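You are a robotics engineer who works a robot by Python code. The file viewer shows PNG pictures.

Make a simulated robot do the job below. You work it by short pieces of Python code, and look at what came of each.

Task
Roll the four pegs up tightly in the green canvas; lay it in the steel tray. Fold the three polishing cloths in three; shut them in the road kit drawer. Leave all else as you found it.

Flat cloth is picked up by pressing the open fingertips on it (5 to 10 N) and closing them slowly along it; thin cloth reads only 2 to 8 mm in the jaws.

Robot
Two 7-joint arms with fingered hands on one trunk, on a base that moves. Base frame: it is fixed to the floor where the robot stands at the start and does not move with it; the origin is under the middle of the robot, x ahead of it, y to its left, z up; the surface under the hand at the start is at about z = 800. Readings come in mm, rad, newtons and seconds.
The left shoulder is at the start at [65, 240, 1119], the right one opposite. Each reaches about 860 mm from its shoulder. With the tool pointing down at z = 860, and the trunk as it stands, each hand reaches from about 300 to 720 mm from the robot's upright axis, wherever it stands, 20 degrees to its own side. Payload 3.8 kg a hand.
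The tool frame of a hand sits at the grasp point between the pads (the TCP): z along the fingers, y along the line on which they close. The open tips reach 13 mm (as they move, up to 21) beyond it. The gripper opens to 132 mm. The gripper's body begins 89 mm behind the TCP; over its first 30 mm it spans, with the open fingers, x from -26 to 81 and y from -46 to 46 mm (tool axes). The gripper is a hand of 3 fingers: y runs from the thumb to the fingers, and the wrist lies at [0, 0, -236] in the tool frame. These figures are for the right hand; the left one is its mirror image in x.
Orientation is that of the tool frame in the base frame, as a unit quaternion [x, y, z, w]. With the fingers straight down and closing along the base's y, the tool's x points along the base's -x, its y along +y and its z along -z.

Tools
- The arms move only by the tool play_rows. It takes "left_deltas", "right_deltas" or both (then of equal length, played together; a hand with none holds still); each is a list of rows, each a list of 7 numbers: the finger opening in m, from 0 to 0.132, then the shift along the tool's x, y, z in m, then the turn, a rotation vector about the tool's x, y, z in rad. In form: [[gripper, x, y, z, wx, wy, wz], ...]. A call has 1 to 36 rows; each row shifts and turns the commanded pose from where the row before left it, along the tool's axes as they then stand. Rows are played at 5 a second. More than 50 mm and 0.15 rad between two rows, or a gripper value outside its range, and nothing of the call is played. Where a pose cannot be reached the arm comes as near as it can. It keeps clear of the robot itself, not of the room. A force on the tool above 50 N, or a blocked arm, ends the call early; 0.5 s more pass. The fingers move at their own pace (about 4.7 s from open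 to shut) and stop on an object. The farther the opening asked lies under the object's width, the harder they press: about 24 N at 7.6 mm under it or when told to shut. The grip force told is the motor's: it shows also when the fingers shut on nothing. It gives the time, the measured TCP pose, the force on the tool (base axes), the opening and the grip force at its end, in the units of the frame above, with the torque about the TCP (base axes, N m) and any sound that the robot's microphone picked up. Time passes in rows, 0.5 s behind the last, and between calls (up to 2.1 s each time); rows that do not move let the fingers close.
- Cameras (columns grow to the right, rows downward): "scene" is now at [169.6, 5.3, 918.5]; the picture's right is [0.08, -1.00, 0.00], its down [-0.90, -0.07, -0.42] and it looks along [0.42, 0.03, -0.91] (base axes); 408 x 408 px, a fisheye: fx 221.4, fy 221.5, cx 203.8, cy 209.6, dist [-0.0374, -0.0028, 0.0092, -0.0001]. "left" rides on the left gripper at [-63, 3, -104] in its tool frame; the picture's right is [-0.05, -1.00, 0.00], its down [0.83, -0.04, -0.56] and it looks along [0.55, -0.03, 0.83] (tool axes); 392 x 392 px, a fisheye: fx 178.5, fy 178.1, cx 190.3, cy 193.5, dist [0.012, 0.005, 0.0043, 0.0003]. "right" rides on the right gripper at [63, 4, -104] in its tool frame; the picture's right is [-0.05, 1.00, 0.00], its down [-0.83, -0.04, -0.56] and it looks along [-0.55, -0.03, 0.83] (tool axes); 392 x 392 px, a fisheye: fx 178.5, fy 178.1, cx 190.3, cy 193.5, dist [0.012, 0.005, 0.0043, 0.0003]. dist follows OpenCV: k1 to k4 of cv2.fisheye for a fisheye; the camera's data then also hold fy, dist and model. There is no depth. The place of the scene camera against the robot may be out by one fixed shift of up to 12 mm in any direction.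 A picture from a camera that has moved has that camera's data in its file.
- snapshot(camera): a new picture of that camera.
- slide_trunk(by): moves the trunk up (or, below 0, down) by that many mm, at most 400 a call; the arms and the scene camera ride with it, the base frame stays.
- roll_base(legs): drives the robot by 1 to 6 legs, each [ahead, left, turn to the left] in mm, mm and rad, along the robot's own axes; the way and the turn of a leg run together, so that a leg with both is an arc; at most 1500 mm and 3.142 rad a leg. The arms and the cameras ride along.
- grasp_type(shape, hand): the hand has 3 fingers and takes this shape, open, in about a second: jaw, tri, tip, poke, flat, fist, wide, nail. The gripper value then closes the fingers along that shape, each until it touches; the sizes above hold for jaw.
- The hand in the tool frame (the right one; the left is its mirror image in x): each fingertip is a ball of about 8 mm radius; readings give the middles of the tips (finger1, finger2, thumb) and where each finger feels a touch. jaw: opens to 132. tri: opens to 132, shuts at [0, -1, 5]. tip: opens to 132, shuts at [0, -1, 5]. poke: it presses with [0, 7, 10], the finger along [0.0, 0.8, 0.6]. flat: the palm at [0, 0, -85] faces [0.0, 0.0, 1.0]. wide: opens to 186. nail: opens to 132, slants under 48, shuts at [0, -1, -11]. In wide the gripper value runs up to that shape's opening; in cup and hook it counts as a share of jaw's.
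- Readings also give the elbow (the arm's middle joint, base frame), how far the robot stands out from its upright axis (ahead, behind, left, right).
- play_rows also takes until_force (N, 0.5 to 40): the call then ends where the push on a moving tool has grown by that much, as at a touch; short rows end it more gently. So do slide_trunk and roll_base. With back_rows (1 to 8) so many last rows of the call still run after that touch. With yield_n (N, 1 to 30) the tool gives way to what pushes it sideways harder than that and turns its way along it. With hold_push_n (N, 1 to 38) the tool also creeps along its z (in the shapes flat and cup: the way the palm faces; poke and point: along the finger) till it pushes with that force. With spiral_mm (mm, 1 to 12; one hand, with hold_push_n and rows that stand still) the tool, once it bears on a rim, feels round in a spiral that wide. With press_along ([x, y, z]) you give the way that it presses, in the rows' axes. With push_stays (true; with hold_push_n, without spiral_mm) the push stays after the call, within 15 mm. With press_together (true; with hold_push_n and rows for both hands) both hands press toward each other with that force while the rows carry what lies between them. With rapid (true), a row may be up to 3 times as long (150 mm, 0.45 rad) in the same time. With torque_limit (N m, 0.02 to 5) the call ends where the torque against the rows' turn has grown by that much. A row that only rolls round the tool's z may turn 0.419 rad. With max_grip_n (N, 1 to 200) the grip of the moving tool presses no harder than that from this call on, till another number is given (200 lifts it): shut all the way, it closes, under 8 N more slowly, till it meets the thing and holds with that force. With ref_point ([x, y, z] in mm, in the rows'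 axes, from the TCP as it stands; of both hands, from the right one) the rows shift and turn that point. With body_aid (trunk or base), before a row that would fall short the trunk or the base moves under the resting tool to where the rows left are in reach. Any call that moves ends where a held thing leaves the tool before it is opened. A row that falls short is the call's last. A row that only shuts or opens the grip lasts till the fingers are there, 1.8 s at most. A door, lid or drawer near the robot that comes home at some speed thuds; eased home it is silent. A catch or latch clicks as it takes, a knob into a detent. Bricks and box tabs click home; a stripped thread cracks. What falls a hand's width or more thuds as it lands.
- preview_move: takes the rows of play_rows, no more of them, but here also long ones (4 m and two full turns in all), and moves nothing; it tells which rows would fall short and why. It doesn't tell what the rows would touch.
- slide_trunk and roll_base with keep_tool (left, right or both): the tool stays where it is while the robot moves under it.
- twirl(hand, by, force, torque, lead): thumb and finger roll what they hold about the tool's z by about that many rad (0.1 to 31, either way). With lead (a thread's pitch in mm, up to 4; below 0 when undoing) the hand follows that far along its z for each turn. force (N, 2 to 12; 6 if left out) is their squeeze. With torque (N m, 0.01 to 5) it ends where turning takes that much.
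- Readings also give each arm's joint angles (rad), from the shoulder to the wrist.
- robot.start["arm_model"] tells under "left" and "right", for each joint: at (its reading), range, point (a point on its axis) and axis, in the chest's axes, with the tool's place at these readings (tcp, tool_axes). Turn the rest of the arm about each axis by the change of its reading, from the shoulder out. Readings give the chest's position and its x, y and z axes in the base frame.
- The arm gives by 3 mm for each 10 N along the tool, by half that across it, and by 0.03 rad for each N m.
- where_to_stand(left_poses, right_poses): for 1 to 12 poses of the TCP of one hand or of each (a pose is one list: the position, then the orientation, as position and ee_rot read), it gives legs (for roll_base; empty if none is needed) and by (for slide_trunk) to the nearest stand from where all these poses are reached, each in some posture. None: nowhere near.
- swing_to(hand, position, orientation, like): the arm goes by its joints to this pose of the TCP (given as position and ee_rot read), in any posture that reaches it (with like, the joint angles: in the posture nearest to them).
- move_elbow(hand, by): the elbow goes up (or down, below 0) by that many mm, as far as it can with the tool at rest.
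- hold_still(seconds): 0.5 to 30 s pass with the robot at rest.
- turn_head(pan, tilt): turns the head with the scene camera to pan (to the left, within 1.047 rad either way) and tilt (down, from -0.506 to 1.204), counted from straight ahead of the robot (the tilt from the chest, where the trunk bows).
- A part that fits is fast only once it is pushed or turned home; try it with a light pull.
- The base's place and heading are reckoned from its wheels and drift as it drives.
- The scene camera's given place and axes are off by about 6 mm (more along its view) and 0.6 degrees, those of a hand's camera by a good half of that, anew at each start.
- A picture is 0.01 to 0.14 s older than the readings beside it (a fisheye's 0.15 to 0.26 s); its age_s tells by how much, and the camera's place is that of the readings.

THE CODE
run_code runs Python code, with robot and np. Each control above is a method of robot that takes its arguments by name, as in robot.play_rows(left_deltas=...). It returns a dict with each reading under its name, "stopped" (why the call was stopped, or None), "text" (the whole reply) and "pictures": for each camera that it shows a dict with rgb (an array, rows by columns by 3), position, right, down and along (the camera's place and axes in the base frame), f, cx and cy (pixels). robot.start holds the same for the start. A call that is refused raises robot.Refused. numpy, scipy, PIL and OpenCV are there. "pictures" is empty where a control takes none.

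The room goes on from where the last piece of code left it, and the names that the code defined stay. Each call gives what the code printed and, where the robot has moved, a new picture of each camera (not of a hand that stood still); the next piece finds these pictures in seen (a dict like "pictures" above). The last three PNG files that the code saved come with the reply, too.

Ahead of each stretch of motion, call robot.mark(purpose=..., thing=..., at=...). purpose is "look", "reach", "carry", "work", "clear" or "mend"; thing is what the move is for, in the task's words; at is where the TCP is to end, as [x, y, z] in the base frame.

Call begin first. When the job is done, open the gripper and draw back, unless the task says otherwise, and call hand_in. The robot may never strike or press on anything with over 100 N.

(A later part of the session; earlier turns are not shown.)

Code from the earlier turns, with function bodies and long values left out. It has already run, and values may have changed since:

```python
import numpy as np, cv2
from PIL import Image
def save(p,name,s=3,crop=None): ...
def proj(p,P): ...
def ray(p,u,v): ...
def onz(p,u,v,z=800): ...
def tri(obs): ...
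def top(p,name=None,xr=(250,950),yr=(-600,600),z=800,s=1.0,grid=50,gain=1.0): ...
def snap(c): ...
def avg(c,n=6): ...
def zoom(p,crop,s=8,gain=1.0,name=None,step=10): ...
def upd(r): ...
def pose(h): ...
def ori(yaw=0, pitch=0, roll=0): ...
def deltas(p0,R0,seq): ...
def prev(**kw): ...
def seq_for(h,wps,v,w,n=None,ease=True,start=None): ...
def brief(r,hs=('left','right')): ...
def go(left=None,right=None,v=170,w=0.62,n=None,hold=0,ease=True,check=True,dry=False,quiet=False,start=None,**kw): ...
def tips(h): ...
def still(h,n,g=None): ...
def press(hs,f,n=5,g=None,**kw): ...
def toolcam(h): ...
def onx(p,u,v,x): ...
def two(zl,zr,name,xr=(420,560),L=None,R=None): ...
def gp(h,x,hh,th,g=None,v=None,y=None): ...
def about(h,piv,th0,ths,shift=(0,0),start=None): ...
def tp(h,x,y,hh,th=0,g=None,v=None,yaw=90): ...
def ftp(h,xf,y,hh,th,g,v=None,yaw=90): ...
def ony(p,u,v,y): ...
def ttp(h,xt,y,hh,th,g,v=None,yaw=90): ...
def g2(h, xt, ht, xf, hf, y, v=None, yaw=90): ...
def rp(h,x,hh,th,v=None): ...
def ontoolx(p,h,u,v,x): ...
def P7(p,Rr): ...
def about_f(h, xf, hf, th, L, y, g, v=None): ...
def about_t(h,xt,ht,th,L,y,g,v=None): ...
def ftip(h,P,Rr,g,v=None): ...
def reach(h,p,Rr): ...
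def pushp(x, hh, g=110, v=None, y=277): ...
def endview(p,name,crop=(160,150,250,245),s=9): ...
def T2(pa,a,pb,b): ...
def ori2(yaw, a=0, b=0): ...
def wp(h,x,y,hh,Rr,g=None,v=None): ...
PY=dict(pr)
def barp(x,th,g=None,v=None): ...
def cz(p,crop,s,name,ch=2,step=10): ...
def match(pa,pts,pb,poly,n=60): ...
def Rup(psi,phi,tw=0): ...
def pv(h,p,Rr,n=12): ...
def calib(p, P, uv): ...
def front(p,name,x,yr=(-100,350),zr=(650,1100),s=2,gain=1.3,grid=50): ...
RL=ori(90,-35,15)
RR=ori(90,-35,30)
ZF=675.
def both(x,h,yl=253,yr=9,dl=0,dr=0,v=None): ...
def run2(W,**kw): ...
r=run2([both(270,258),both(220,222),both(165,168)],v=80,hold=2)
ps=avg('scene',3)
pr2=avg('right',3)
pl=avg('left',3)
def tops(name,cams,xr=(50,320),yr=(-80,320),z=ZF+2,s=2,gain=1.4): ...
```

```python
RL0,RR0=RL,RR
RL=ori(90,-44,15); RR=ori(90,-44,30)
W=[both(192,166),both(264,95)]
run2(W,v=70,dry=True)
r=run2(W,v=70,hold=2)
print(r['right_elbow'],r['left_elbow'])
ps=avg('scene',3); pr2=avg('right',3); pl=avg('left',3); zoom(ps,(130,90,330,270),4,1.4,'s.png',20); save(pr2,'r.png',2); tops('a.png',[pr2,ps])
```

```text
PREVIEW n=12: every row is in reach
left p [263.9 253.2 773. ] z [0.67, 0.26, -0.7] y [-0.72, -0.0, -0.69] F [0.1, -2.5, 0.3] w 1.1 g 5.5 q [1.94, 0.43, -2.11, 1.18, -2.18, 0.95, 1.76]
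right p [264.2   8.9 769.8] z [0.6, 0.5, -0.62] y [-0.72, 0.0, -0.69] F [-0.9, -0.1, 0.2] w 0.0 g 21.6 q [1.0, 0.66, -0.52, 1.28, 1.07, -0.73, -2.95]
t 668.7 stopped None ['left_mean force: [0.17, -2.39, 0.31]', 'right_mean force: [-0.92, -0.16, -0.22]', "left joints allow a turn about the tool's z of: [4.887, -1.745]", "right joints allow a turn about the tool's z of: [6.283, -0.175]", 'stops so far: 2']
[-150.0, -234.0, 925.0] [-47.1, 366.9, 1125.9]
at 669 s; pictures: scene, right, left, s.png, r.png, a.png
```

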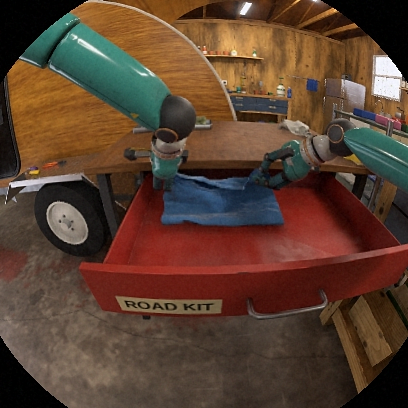

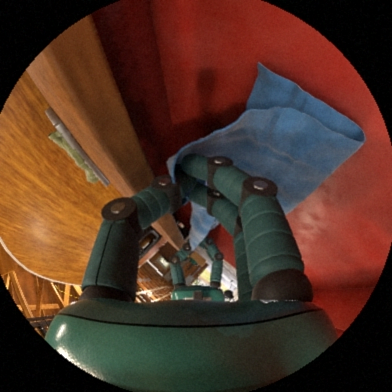

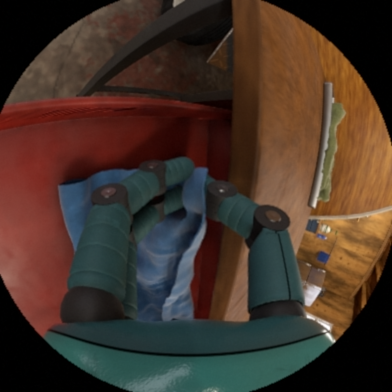

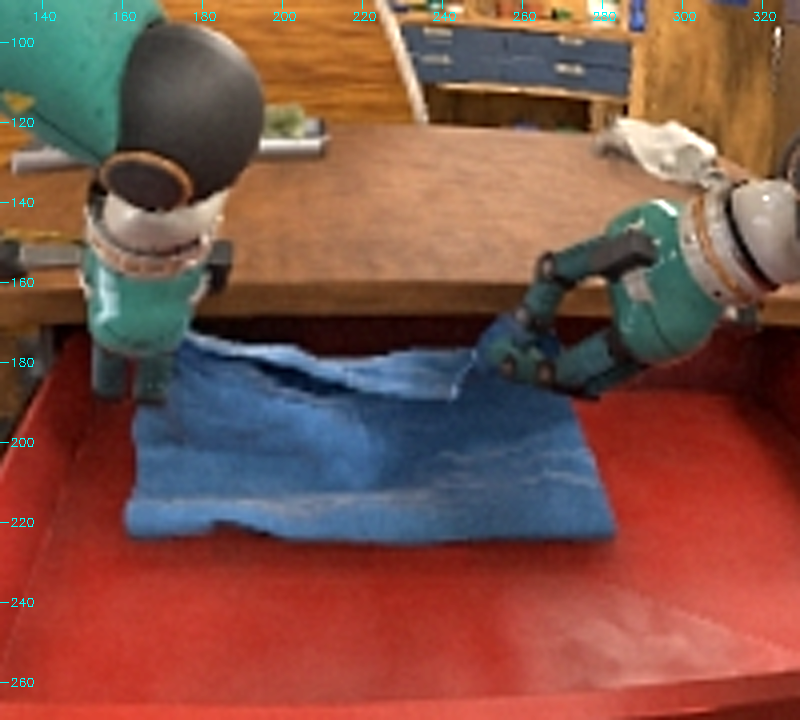

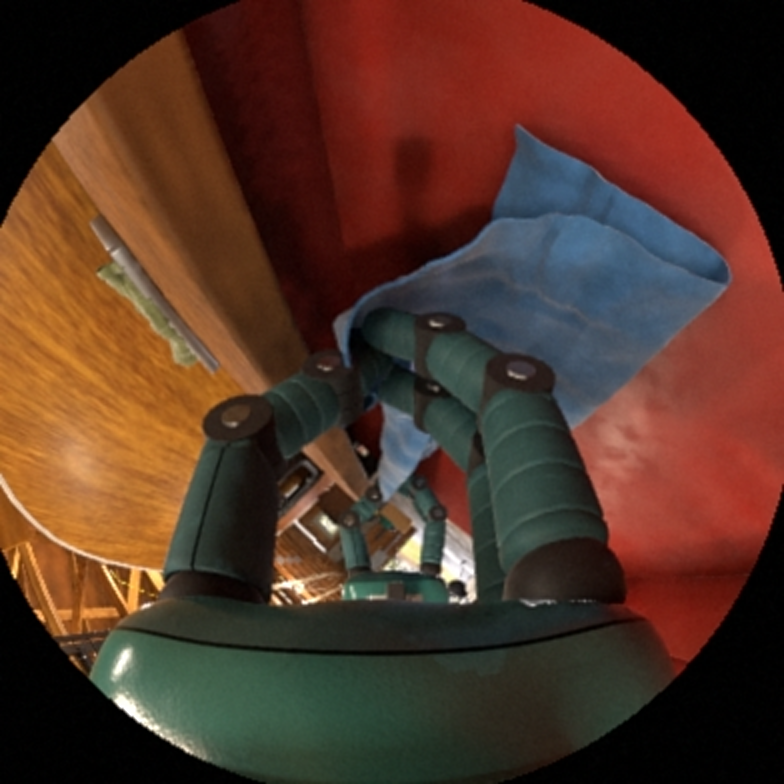

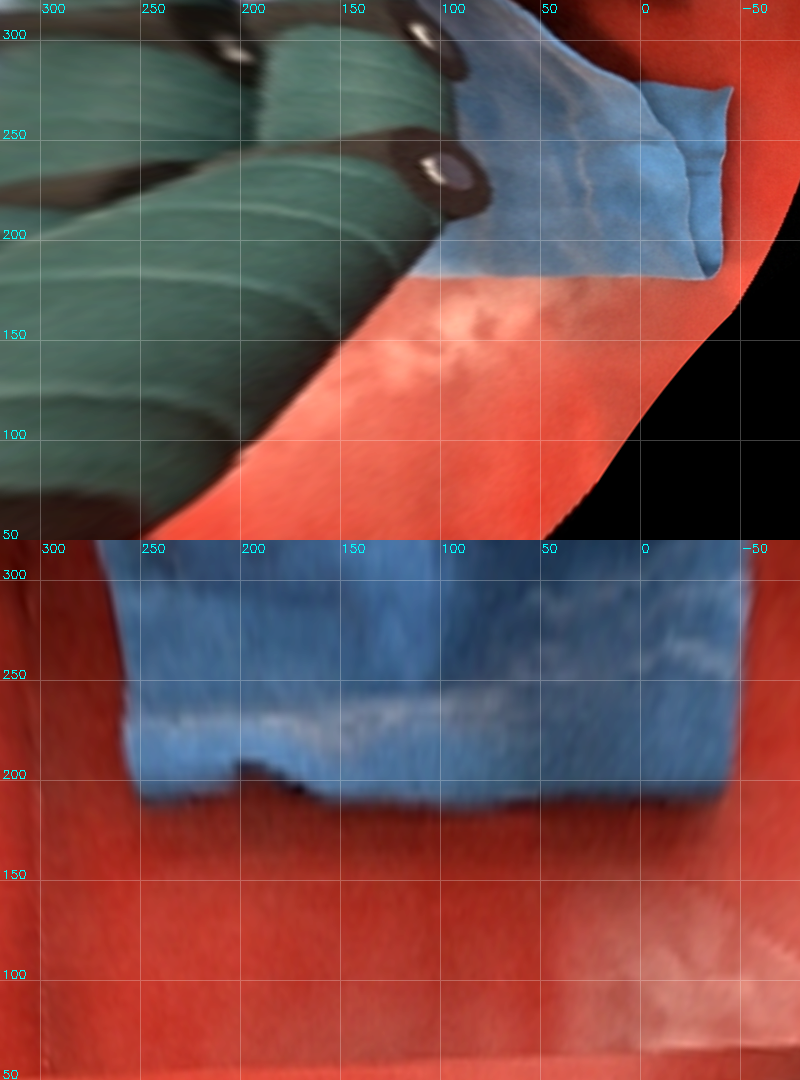

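```python
W=[both(275,70)]
RL=ori(90,-35,15); RR=ori(90,-35,30); W.append(both(250,50))
RL=ori(90,-22,15); RR=ori(90,-22,30); W.append(both(214,31))
run2(W,v=55,dry=True)
r=run2(W,v=55,hold=2)
print(r['right_elbow'],r['left_elbow'])
ps=avg('scene',3); pr2=avg('right',3); pl=avg('left',3); zoom(ps,(130,130,330,270),4,1.4,'s.png',20); save(pr2,'r.png',2); save(pl,'l.png',2)
```

```text
PREVIEW n=12: every row is in reach
left p [214.6 252.6 709. ] z [0.36, 0.26, -0.89] y [-0.93, -0.0, -0.38] F [0.1, -1.1, 0.3] w 1.1 g 5.1 q [1.83, 0.39, -1.99, 0.99, -1.78, 0.98, 1.26]
right p [213.7   9.6 705.9] z [0.33, 0.5, -0.8] y [-0.93, 0.0, -0.38] F [-0.8, -0.3, -0.2] w 0.0 g 22.0 q [1.09, 0.7, -0.71, 1.15, 1.32, -0.91, -2.88]
t 671.6 stopped None ['left_mean force: [0.19, -1.09, 0.35]', 'right_mean force: [-0.59, -0.44, -0.37]', "left joints allow a turn about the tool's z of: [4.189, -1.745]", "right joints allow a turn about the tool's z of: [6.283, -0.175]", 'stops so far: 2']
[-132.0, -230.9, 945.0] [-50.1, 363.0, 1087.8]
at 672 s; pictures: scene, right, left, s.png, r.png, l.png
```

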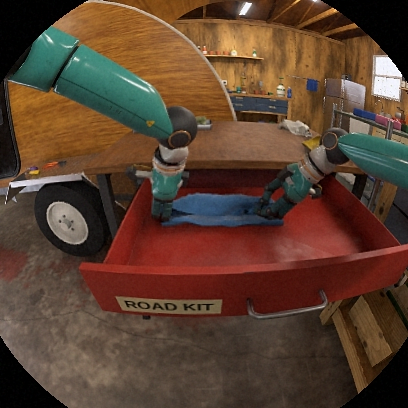

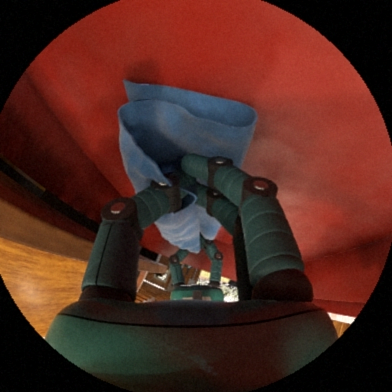

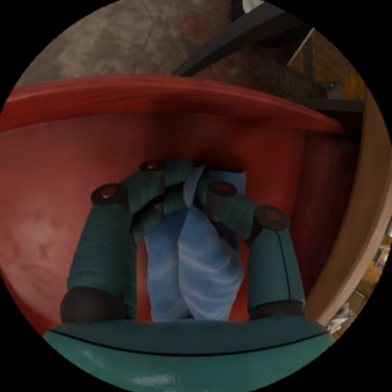

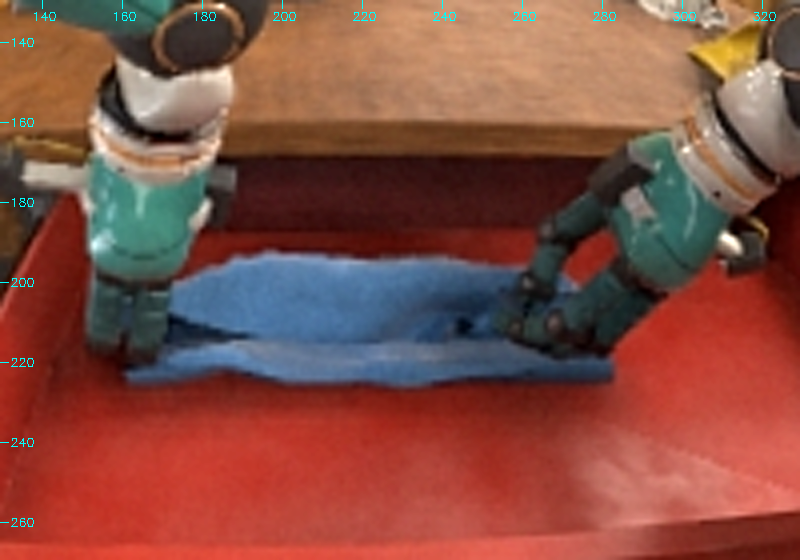

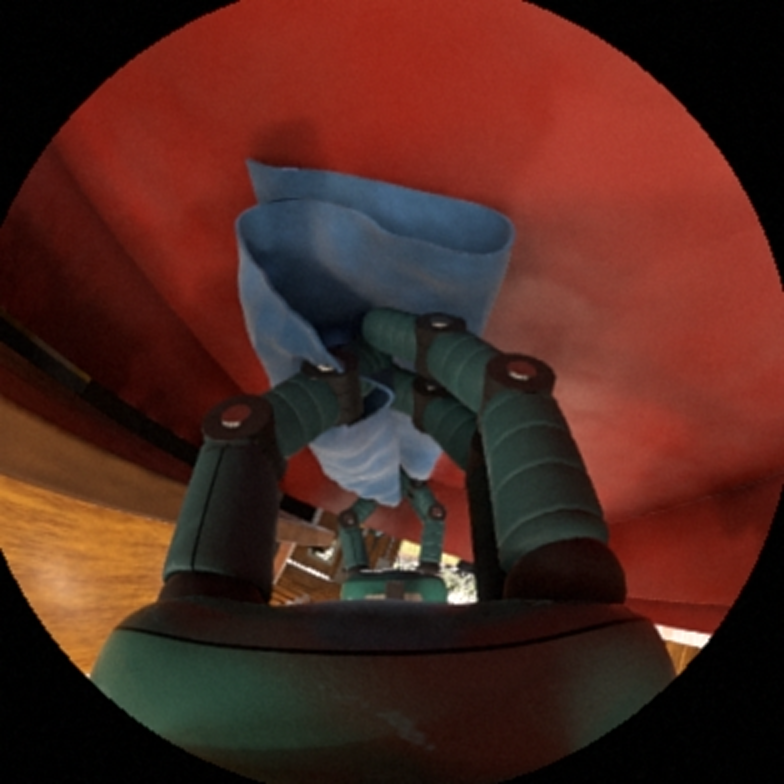

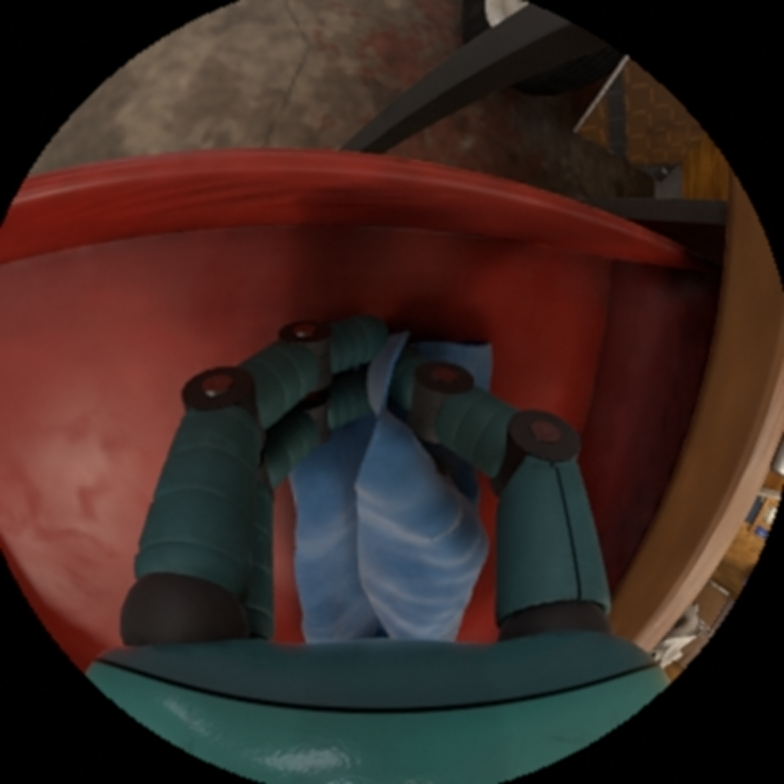

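```python
r=run2([both(195,31,yl=244,yr=-8)],v=40,hold=2)
ps=avg('scene',3); pr2=avg('right',3); pl=avg('left',3); zoom(ps,(130,130,330,270),4,1.4,'s.png',20); save(pr2,'r.png',2); save(pl,'l.png',2)
```

```text
left p [194.5 244.6 709. ] z [0.36, 0.26, -0.9] y [-0.93, -0.0, -0.37] F [0.1, -1.1, 0.3] w 1.1 g 5.7 q [1.85, 0.4, -2.0, 1.1, -1.81, 1.0, 1.35]
right p [195.8  -8.3 706.1] z [0.33, 0.5, -0.8] y [-0.93, 0.0, -0.38] F [-0.3, 0.0, -0.1] w 0.0 g 21.9 q [1.03, 0.76, -0.69, 1.25, 1.32, -0.91, -2.85]
t 673.3 stopped None ['left_mean force: [0.08, -1.09, 0.3]', 'right_mean force: [-0.53, -0.24, -0.12]', "left joints allow a turn about the tool's z of: [4.363, -1.745]", "right joints allow a turn about the tool's z of: [6.283, -0.175]", 'stops so far: 2']
at 674 s; pictures: scene, right, left, s.png, r.png, l.png
```

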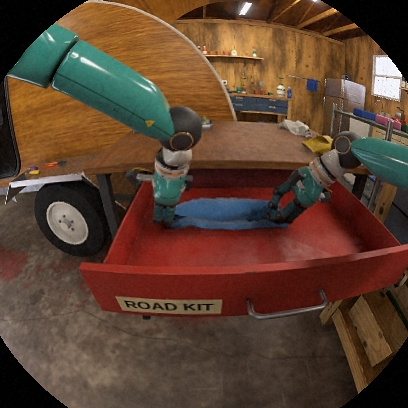

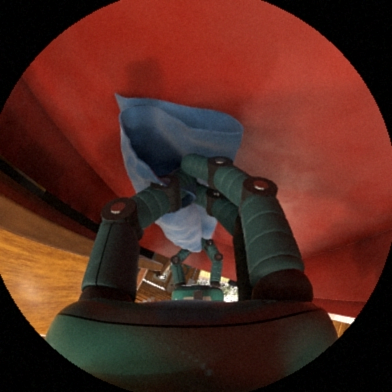

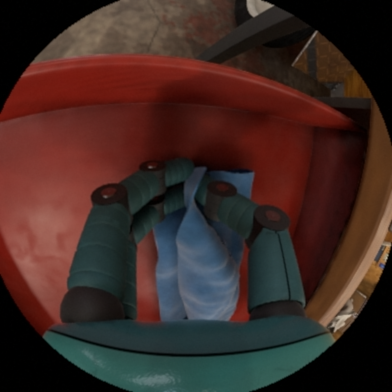

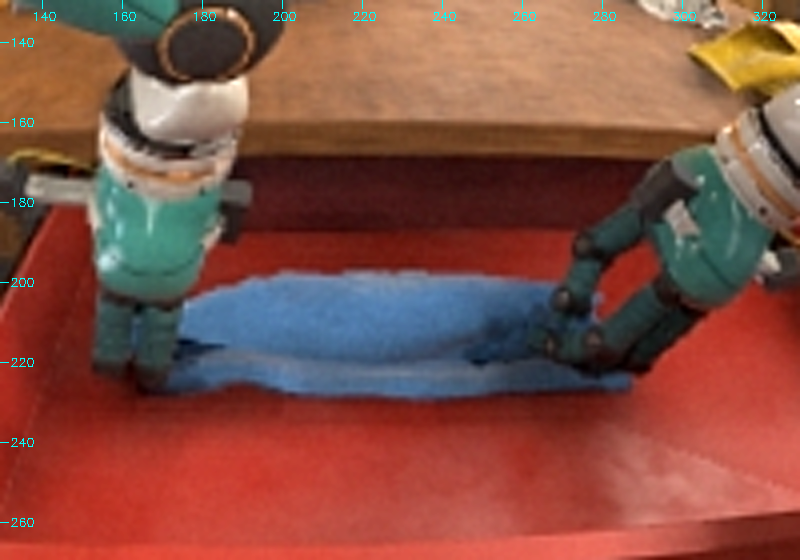

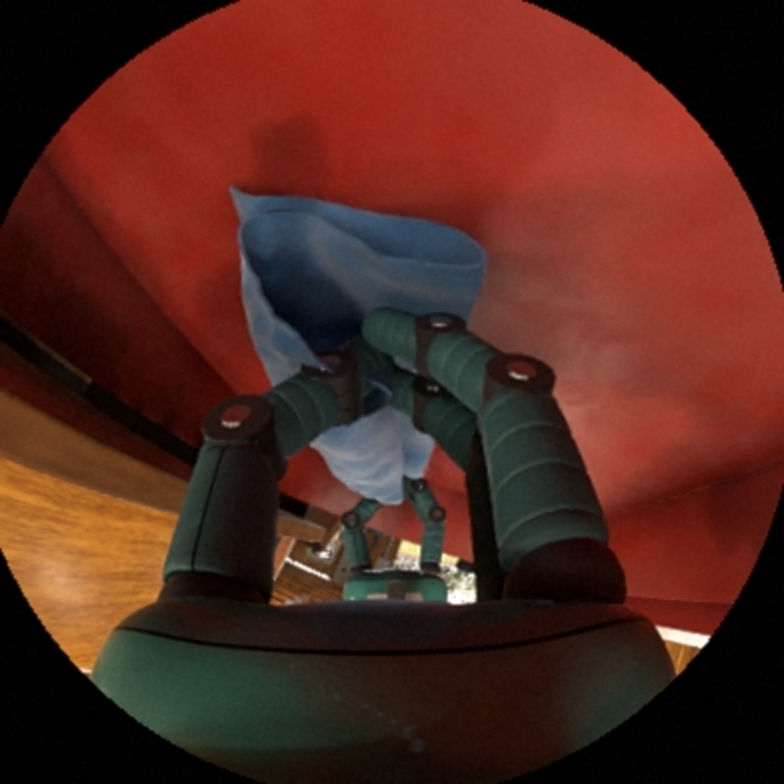

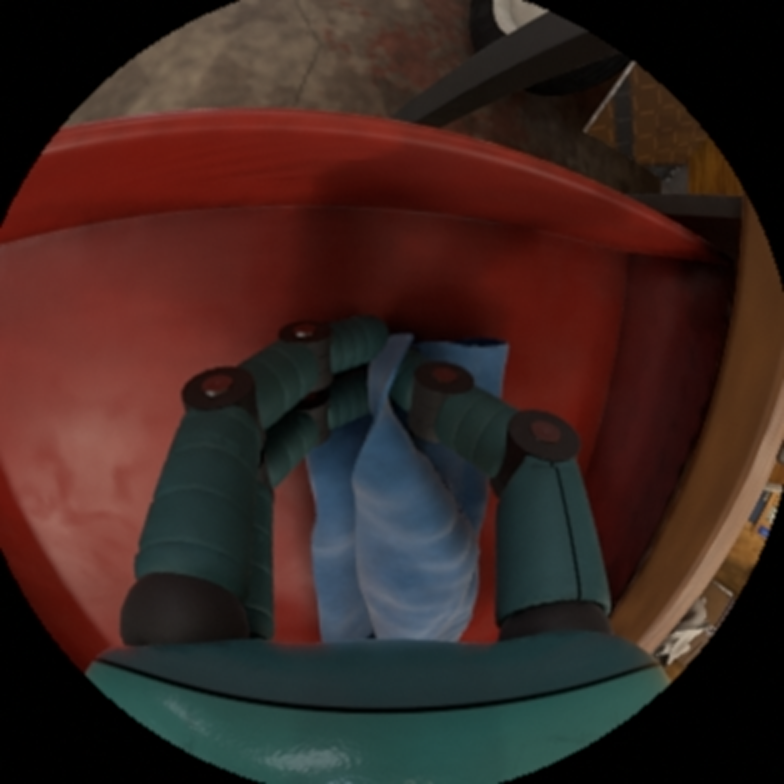

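```python
pr2=avg('right',6); pl=avg('left',6)
zoom(pr2,(105,85,255,260),5,1.8,'a.png'); zoom(pl,(135,155,265,325),5,1.8,'b.png')
```

```text
at 674 s; pictures: a.png, b.png
```

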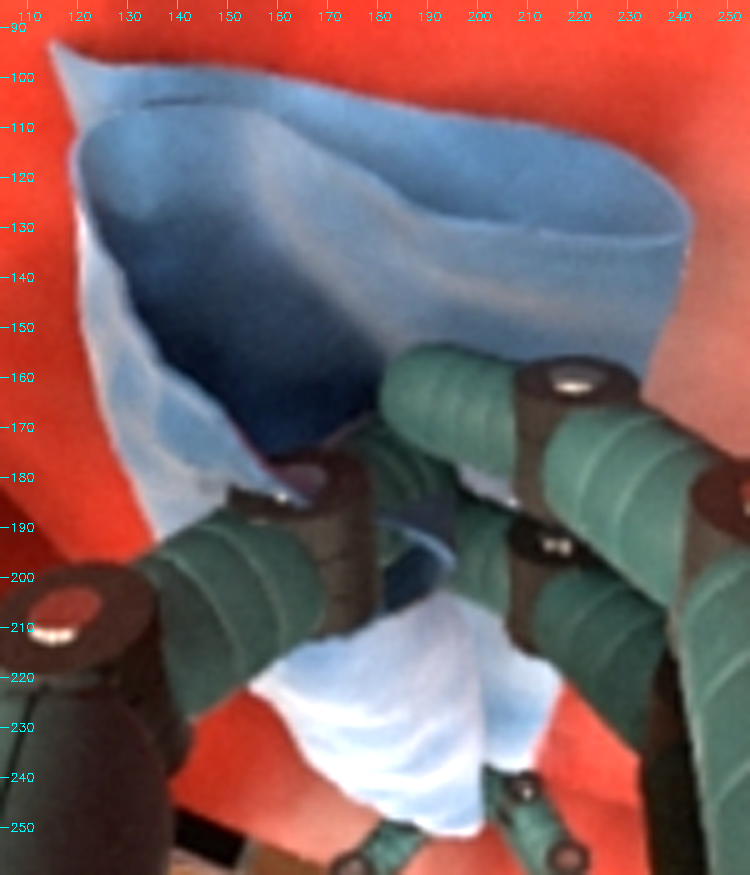

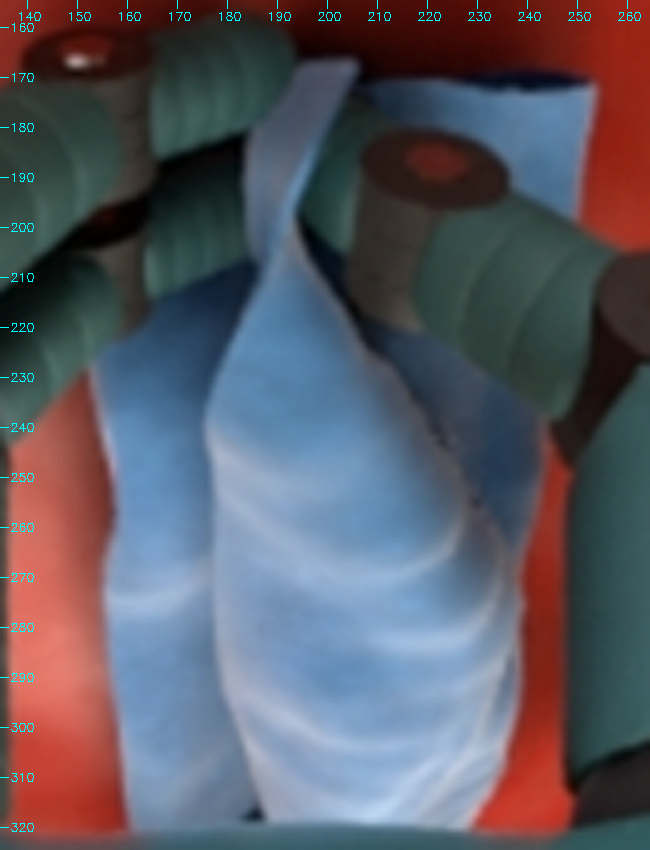

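```python
robot.mark(purpose='clear',thing='blue polishing cloth',at=[165,-45,800])
pL,pR=pose('left')[0],pose('right')[0]
r=go(left=[(pL,RL,20)],right=[(pR,RR,20)],n=2,hold=3,quiet=True)
zl,zr=RL.apply([0,0,1]),RR.apply([0,0,1])
r=go(left=[(pL-zl*35,RL,20),(pL-zl*35+[-10,0,60],RL,24)],right=[(pR-zr*35,RR,20),(pR-zr*35+[-10,-5,65],RR,24)],v=70,hold=1)
ps=avg('scene',3); pr2=avg('right',3); pl=avg('left',3); zoom(ps,(130,130,330,270),4,1.4,'s.png',20); save(pr2,'r.png',2); save(pl,'l.png',2)
```

```text
left p [171.3 235.2 800.4] z [0.37, 0.26, -0.89] y [-0.93, -0.0, -0.38] F [0.0, -1.2, 0.2] w 23.5 g 0.0 q [2.04, 0.53, -1.98, 1.39, -1.76, 1.11, 1.44]
right p [174.  -31.  798.7] z [0.33, 0.5, -0.8] y [-0.93, -0.0, -0.38] F [-0.8, -0.6, -0.4] w 23.8 g 0.1 q [1.02, 0.95, -0.62, 1.54, 1.36, -1.04, -2.68]
t 677.4 stopped None ["left joints allow a turn about the tool's z of: [4.363, -1.571]", "right joints allow a turn about the tool's z of: [6.283, -0.349]", 'stops so far: 2']
at 677 s; pictures: scene, right, left, s.png, r.png, l.png
```

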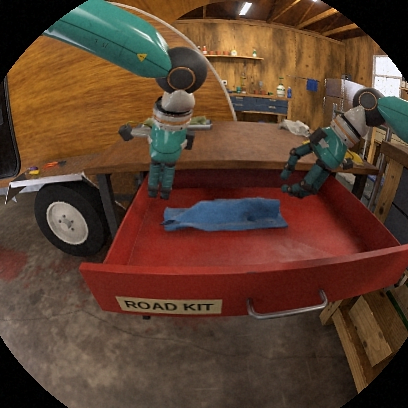

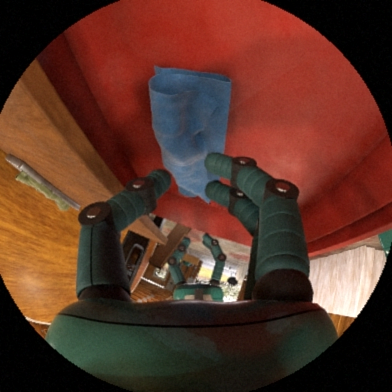

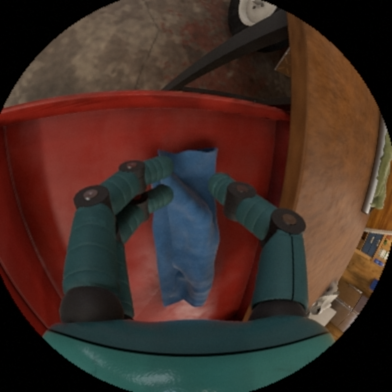

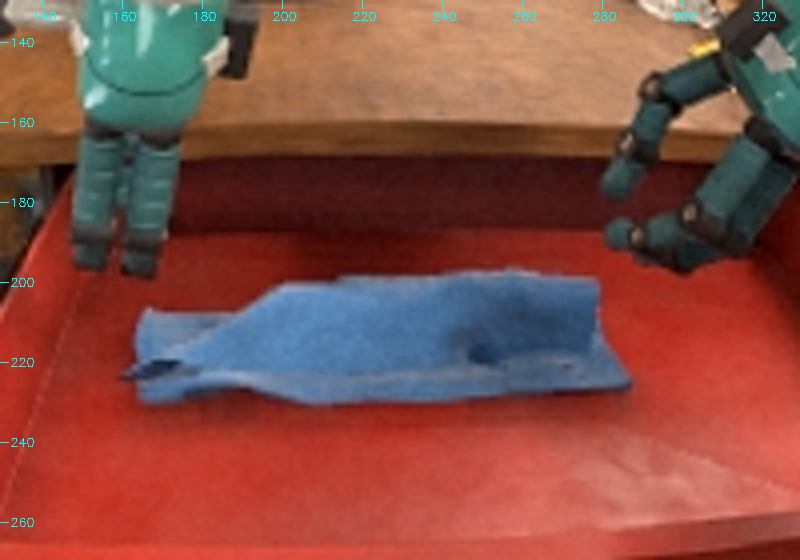

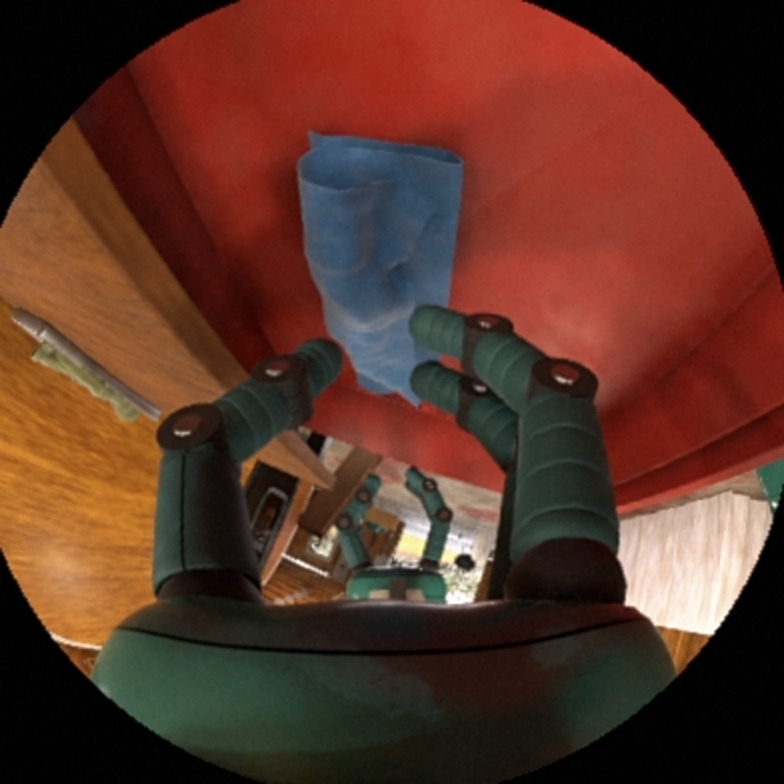

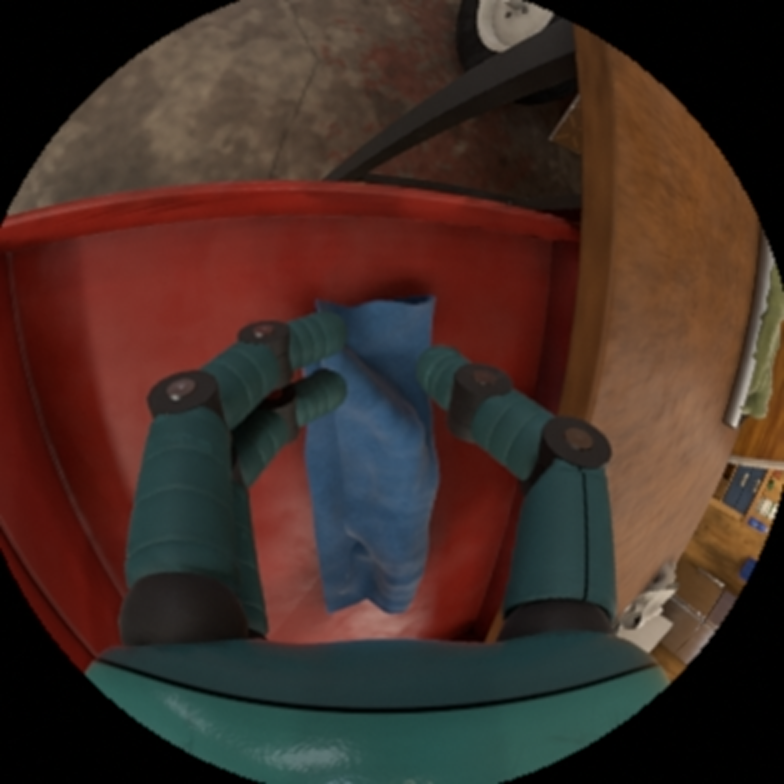

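```python
pr2=avg('right',8); pl=avg('left',8); ps=avg('scene',8)
tops('a.png',[pl,pr2,ps],xr=(130,310),yr=(-80,300),z=ZF+12,s=2,gain=1.9)
zoom(pr2,(135,55,245,215),6,1.8,'b.png'); zoom(pl,(140,135,235,315),5.5,2.0,'c.png')
```

```text
at 677 s; pictures: a.png, b.png, c.png
```

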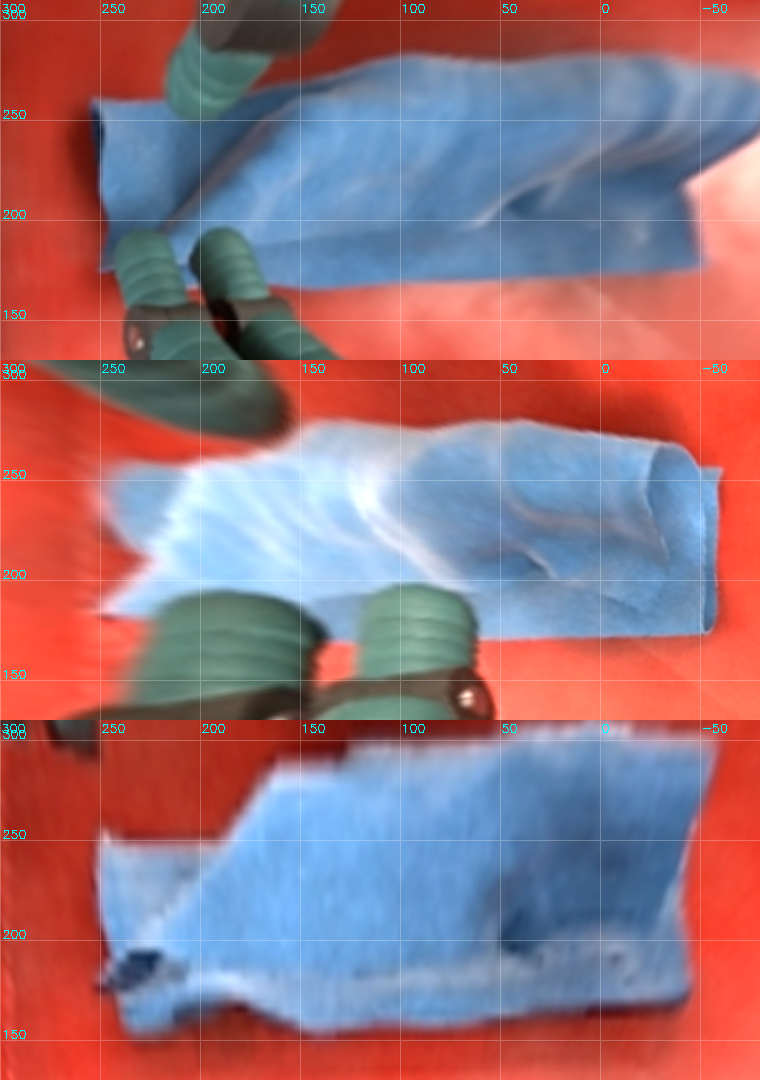

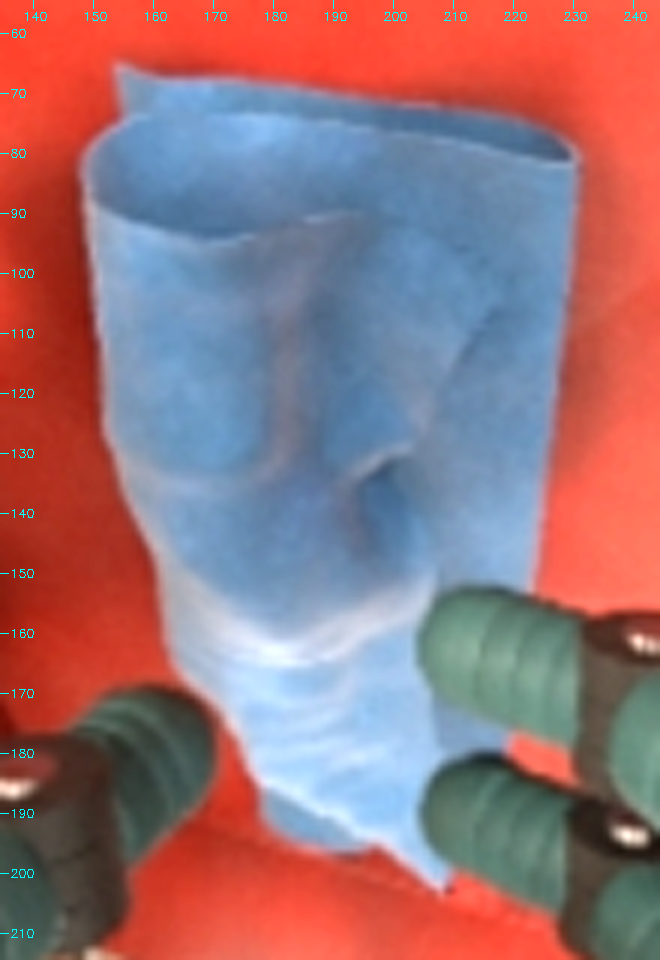

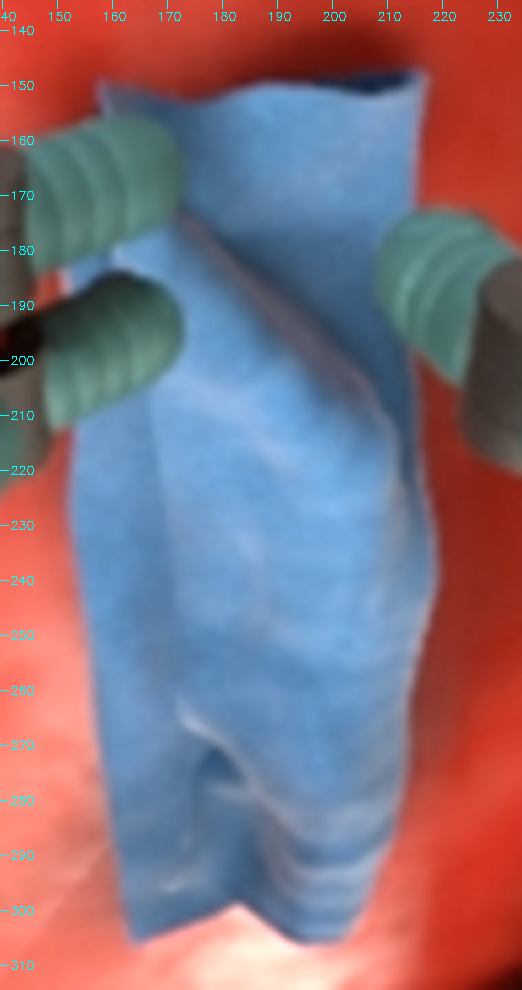

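```python
RL=ori(90,-25,0); RR=ori(90,-25,15)
robot.mark(purpose='work',thing='pat down the fold of the blue polishing cloth',at=[238,10,692])
r=go(left=[((232,160,745),RL,14),((234,155,712),RL,14,60)],right=[((236,5,742),RR,14),((238,10,709),RR,14,60)],v=130,quiet=True)
r=press(('left','right'),5,n=6,press_along=[0,0.42,0.9])
pr2=snap('right'); pl=snap('left'); save(pr2,'r.png',2); save(pl,'l.png',2)
```

```text
left p [233.6 154.8 701.8] z [0.43, -0.0, -0.9] y [-0.9, 0.0, -0.43] F [-0.5, -1.2, 2.9] w 13.2 g 0.0 q [1.76, 0.27, -1.87, 0.82, -1.76, 0.79, 1.14]
right p [238.2  13.7 698.7] z [0.4, 0.26, -0.88] y [-0.91, -0.0, -0.42] F [-0.7, -0.6, 3.0] w 14.0 g 0.0 q [1.19, 0.63, -0.84, 1.12, 0.98, -0.95, -2.56]
t 681.6 stopped None ['left_mean force: [-0.1, -1.5, 1.07]', 'right_mean force: [-0.58, -0.3, 0.75]', "left joints allow a turn about the tool's z of: [4.014, -1.92]", "right joints allow a turn about the tool's z of: [6.283, -0.524]", 'stops so far: 2']
at 682 s; pictures: scene, right, left, r.png, l.png
```

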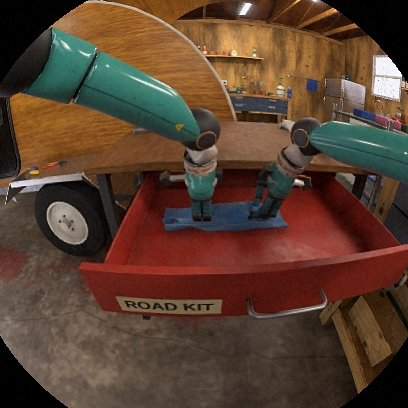

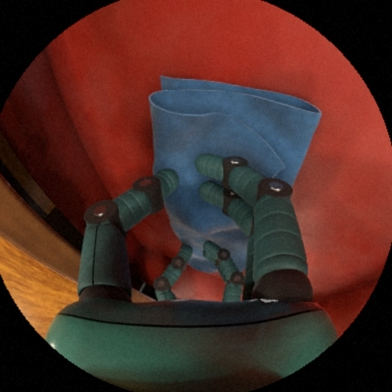

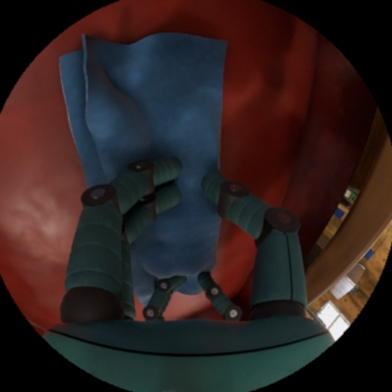

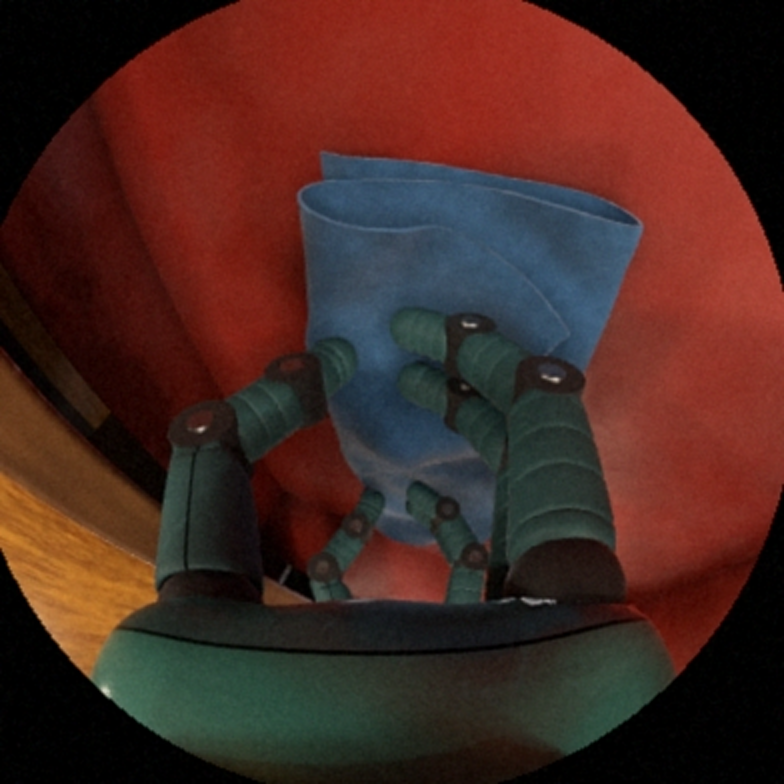

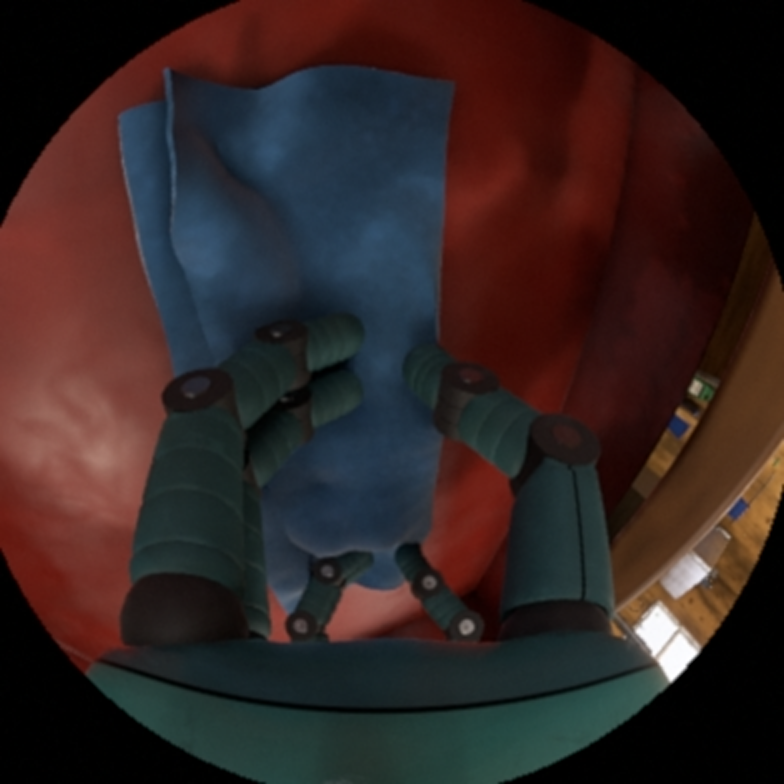

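```python
robot.mark(purpose='clear',thing='blue polishing cloth',at=[200,-40,900])
pL,pR=pose('left')[0],pose('right')[0]
r=go(left=[(pL+[-3,0,35],RL,14),((190,215,900),ori(90,-15),24)],right=[(pR+[-3,0,35],RR,14),((200,-40,900),ori(90,-15,0),24)],v=170)
print(r['right_elbow'])
ps=avg('scene',4); pr2=avg('right',4); pl=avg('left',4); zoom(ps,(130,130,330,270),4,1.4,'s.png',20); tops('a.png',[pl,pr2,ps],xr=(130,310),yr=(-80,300),z=ZF+12,s=2,gain=1.9)
```

```text
left p [190.9 215.1 898.4] z [0.26, -0.0, -0.97] y [-0.97, -0.0, -0.26] F [-0.1, -0.9, 0.1] w 22.4 g 0.0 q [2.06, 0.71, -1.71, 1.32, -1.49, 1.15, 1.04]
right p [199.  -40.  898.5] z [0.26, 0.0, -0.96] y [-0.96, 0.0, -0.26] F [-0.2, -0.4, 0.1] w 23.2 g 0.1 q [1.47, 0.86, -0.8, 1.46, 1.11, -1.62, -2.33]
t 683.9 stopped None ["left joints allow a turn about the tool's z of: [4.014, -1.92]", "right joints allow a turn about the tool's z of: [5.76, -0.698]", 'stops so far: 2']
[-78.9, -237.9, 1065.0]
at 684 s; pictures: scene, right, left, s.png, a.png
```

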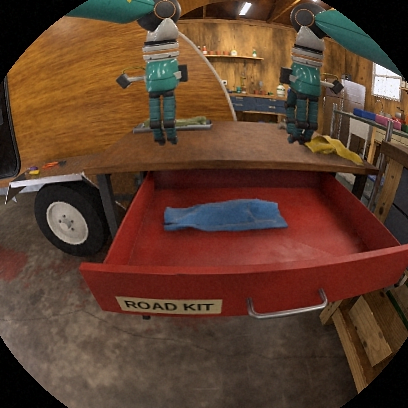

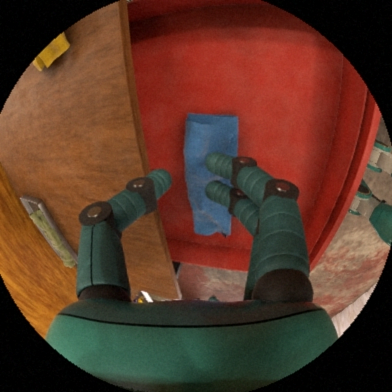

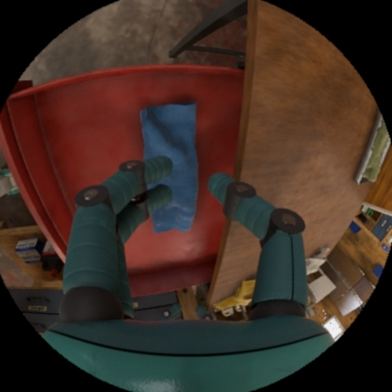

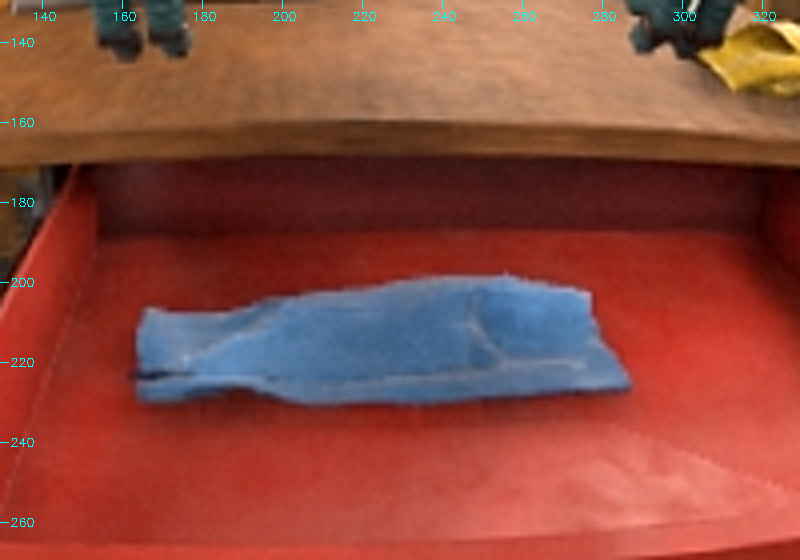

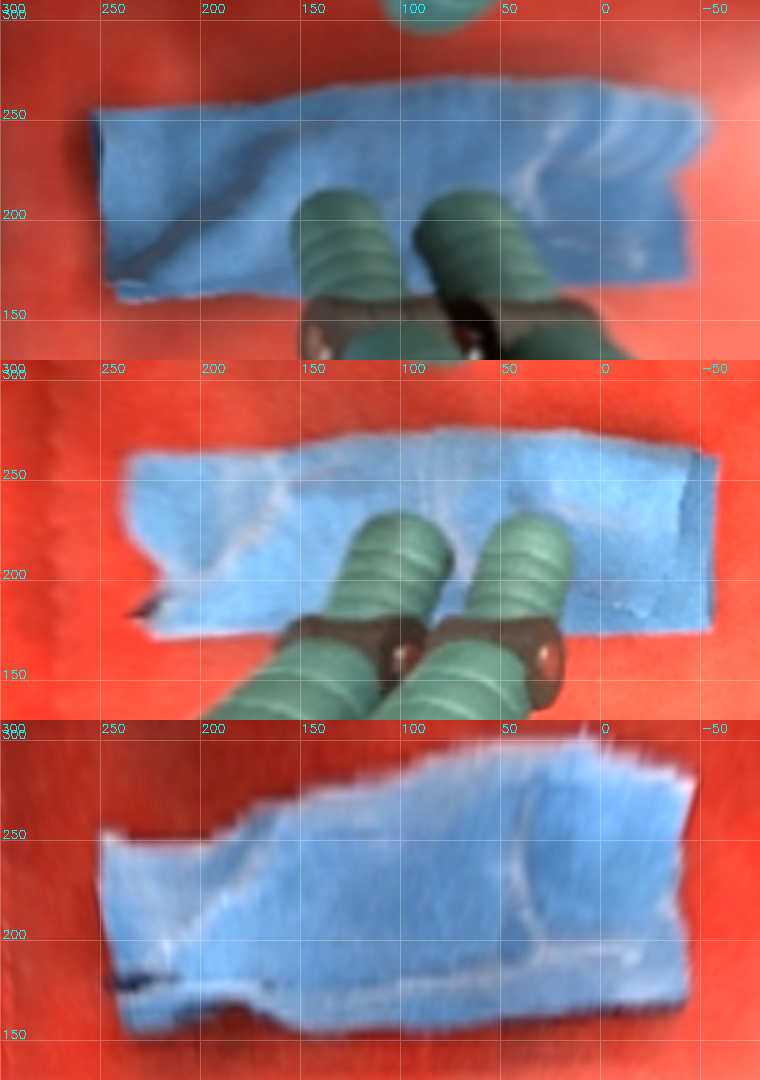

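```python
print(type(PY), len(PY) if hasattr(PY,'__len__') else '')
def info(P):
    if isinstance(P,dict) and 'rgb' in P: return [P]
    if isinstance(P,dict): return list(P.values())
    return list(P)
for nm in ('PY','PW','PWS'):
    for p in info(globals()[nm]): print(nm,p['position'],np.round(p['along'],2),p['rgb'].shape)
ims=[top(p,None,xr=(280,580),yr=(-450,-130),z=806,s=2.5,gain=1.3) for p in info(PY)]
Image.fromarray(np.hstack(ims)).save('a.png')
ps=avg('scene',8)
zoom(ps,(275,110,375,175),9,1.3,'b.png')
```

```text
<class 'dict'> 12
PY [ 606.2 -165.1 1157.8] [ 0.   0.6 -0.8] (392, 392, 3)
PW [ 719.3 -270.1 1059.3] [ 0.2  0.6 -0.8] (392, 392, 3)
PWS [317.7  13.6 999.2] [ 0.9  0.  -0.3] (408, 408, 3)
at 684 s; pictures: a.png, b.png
```

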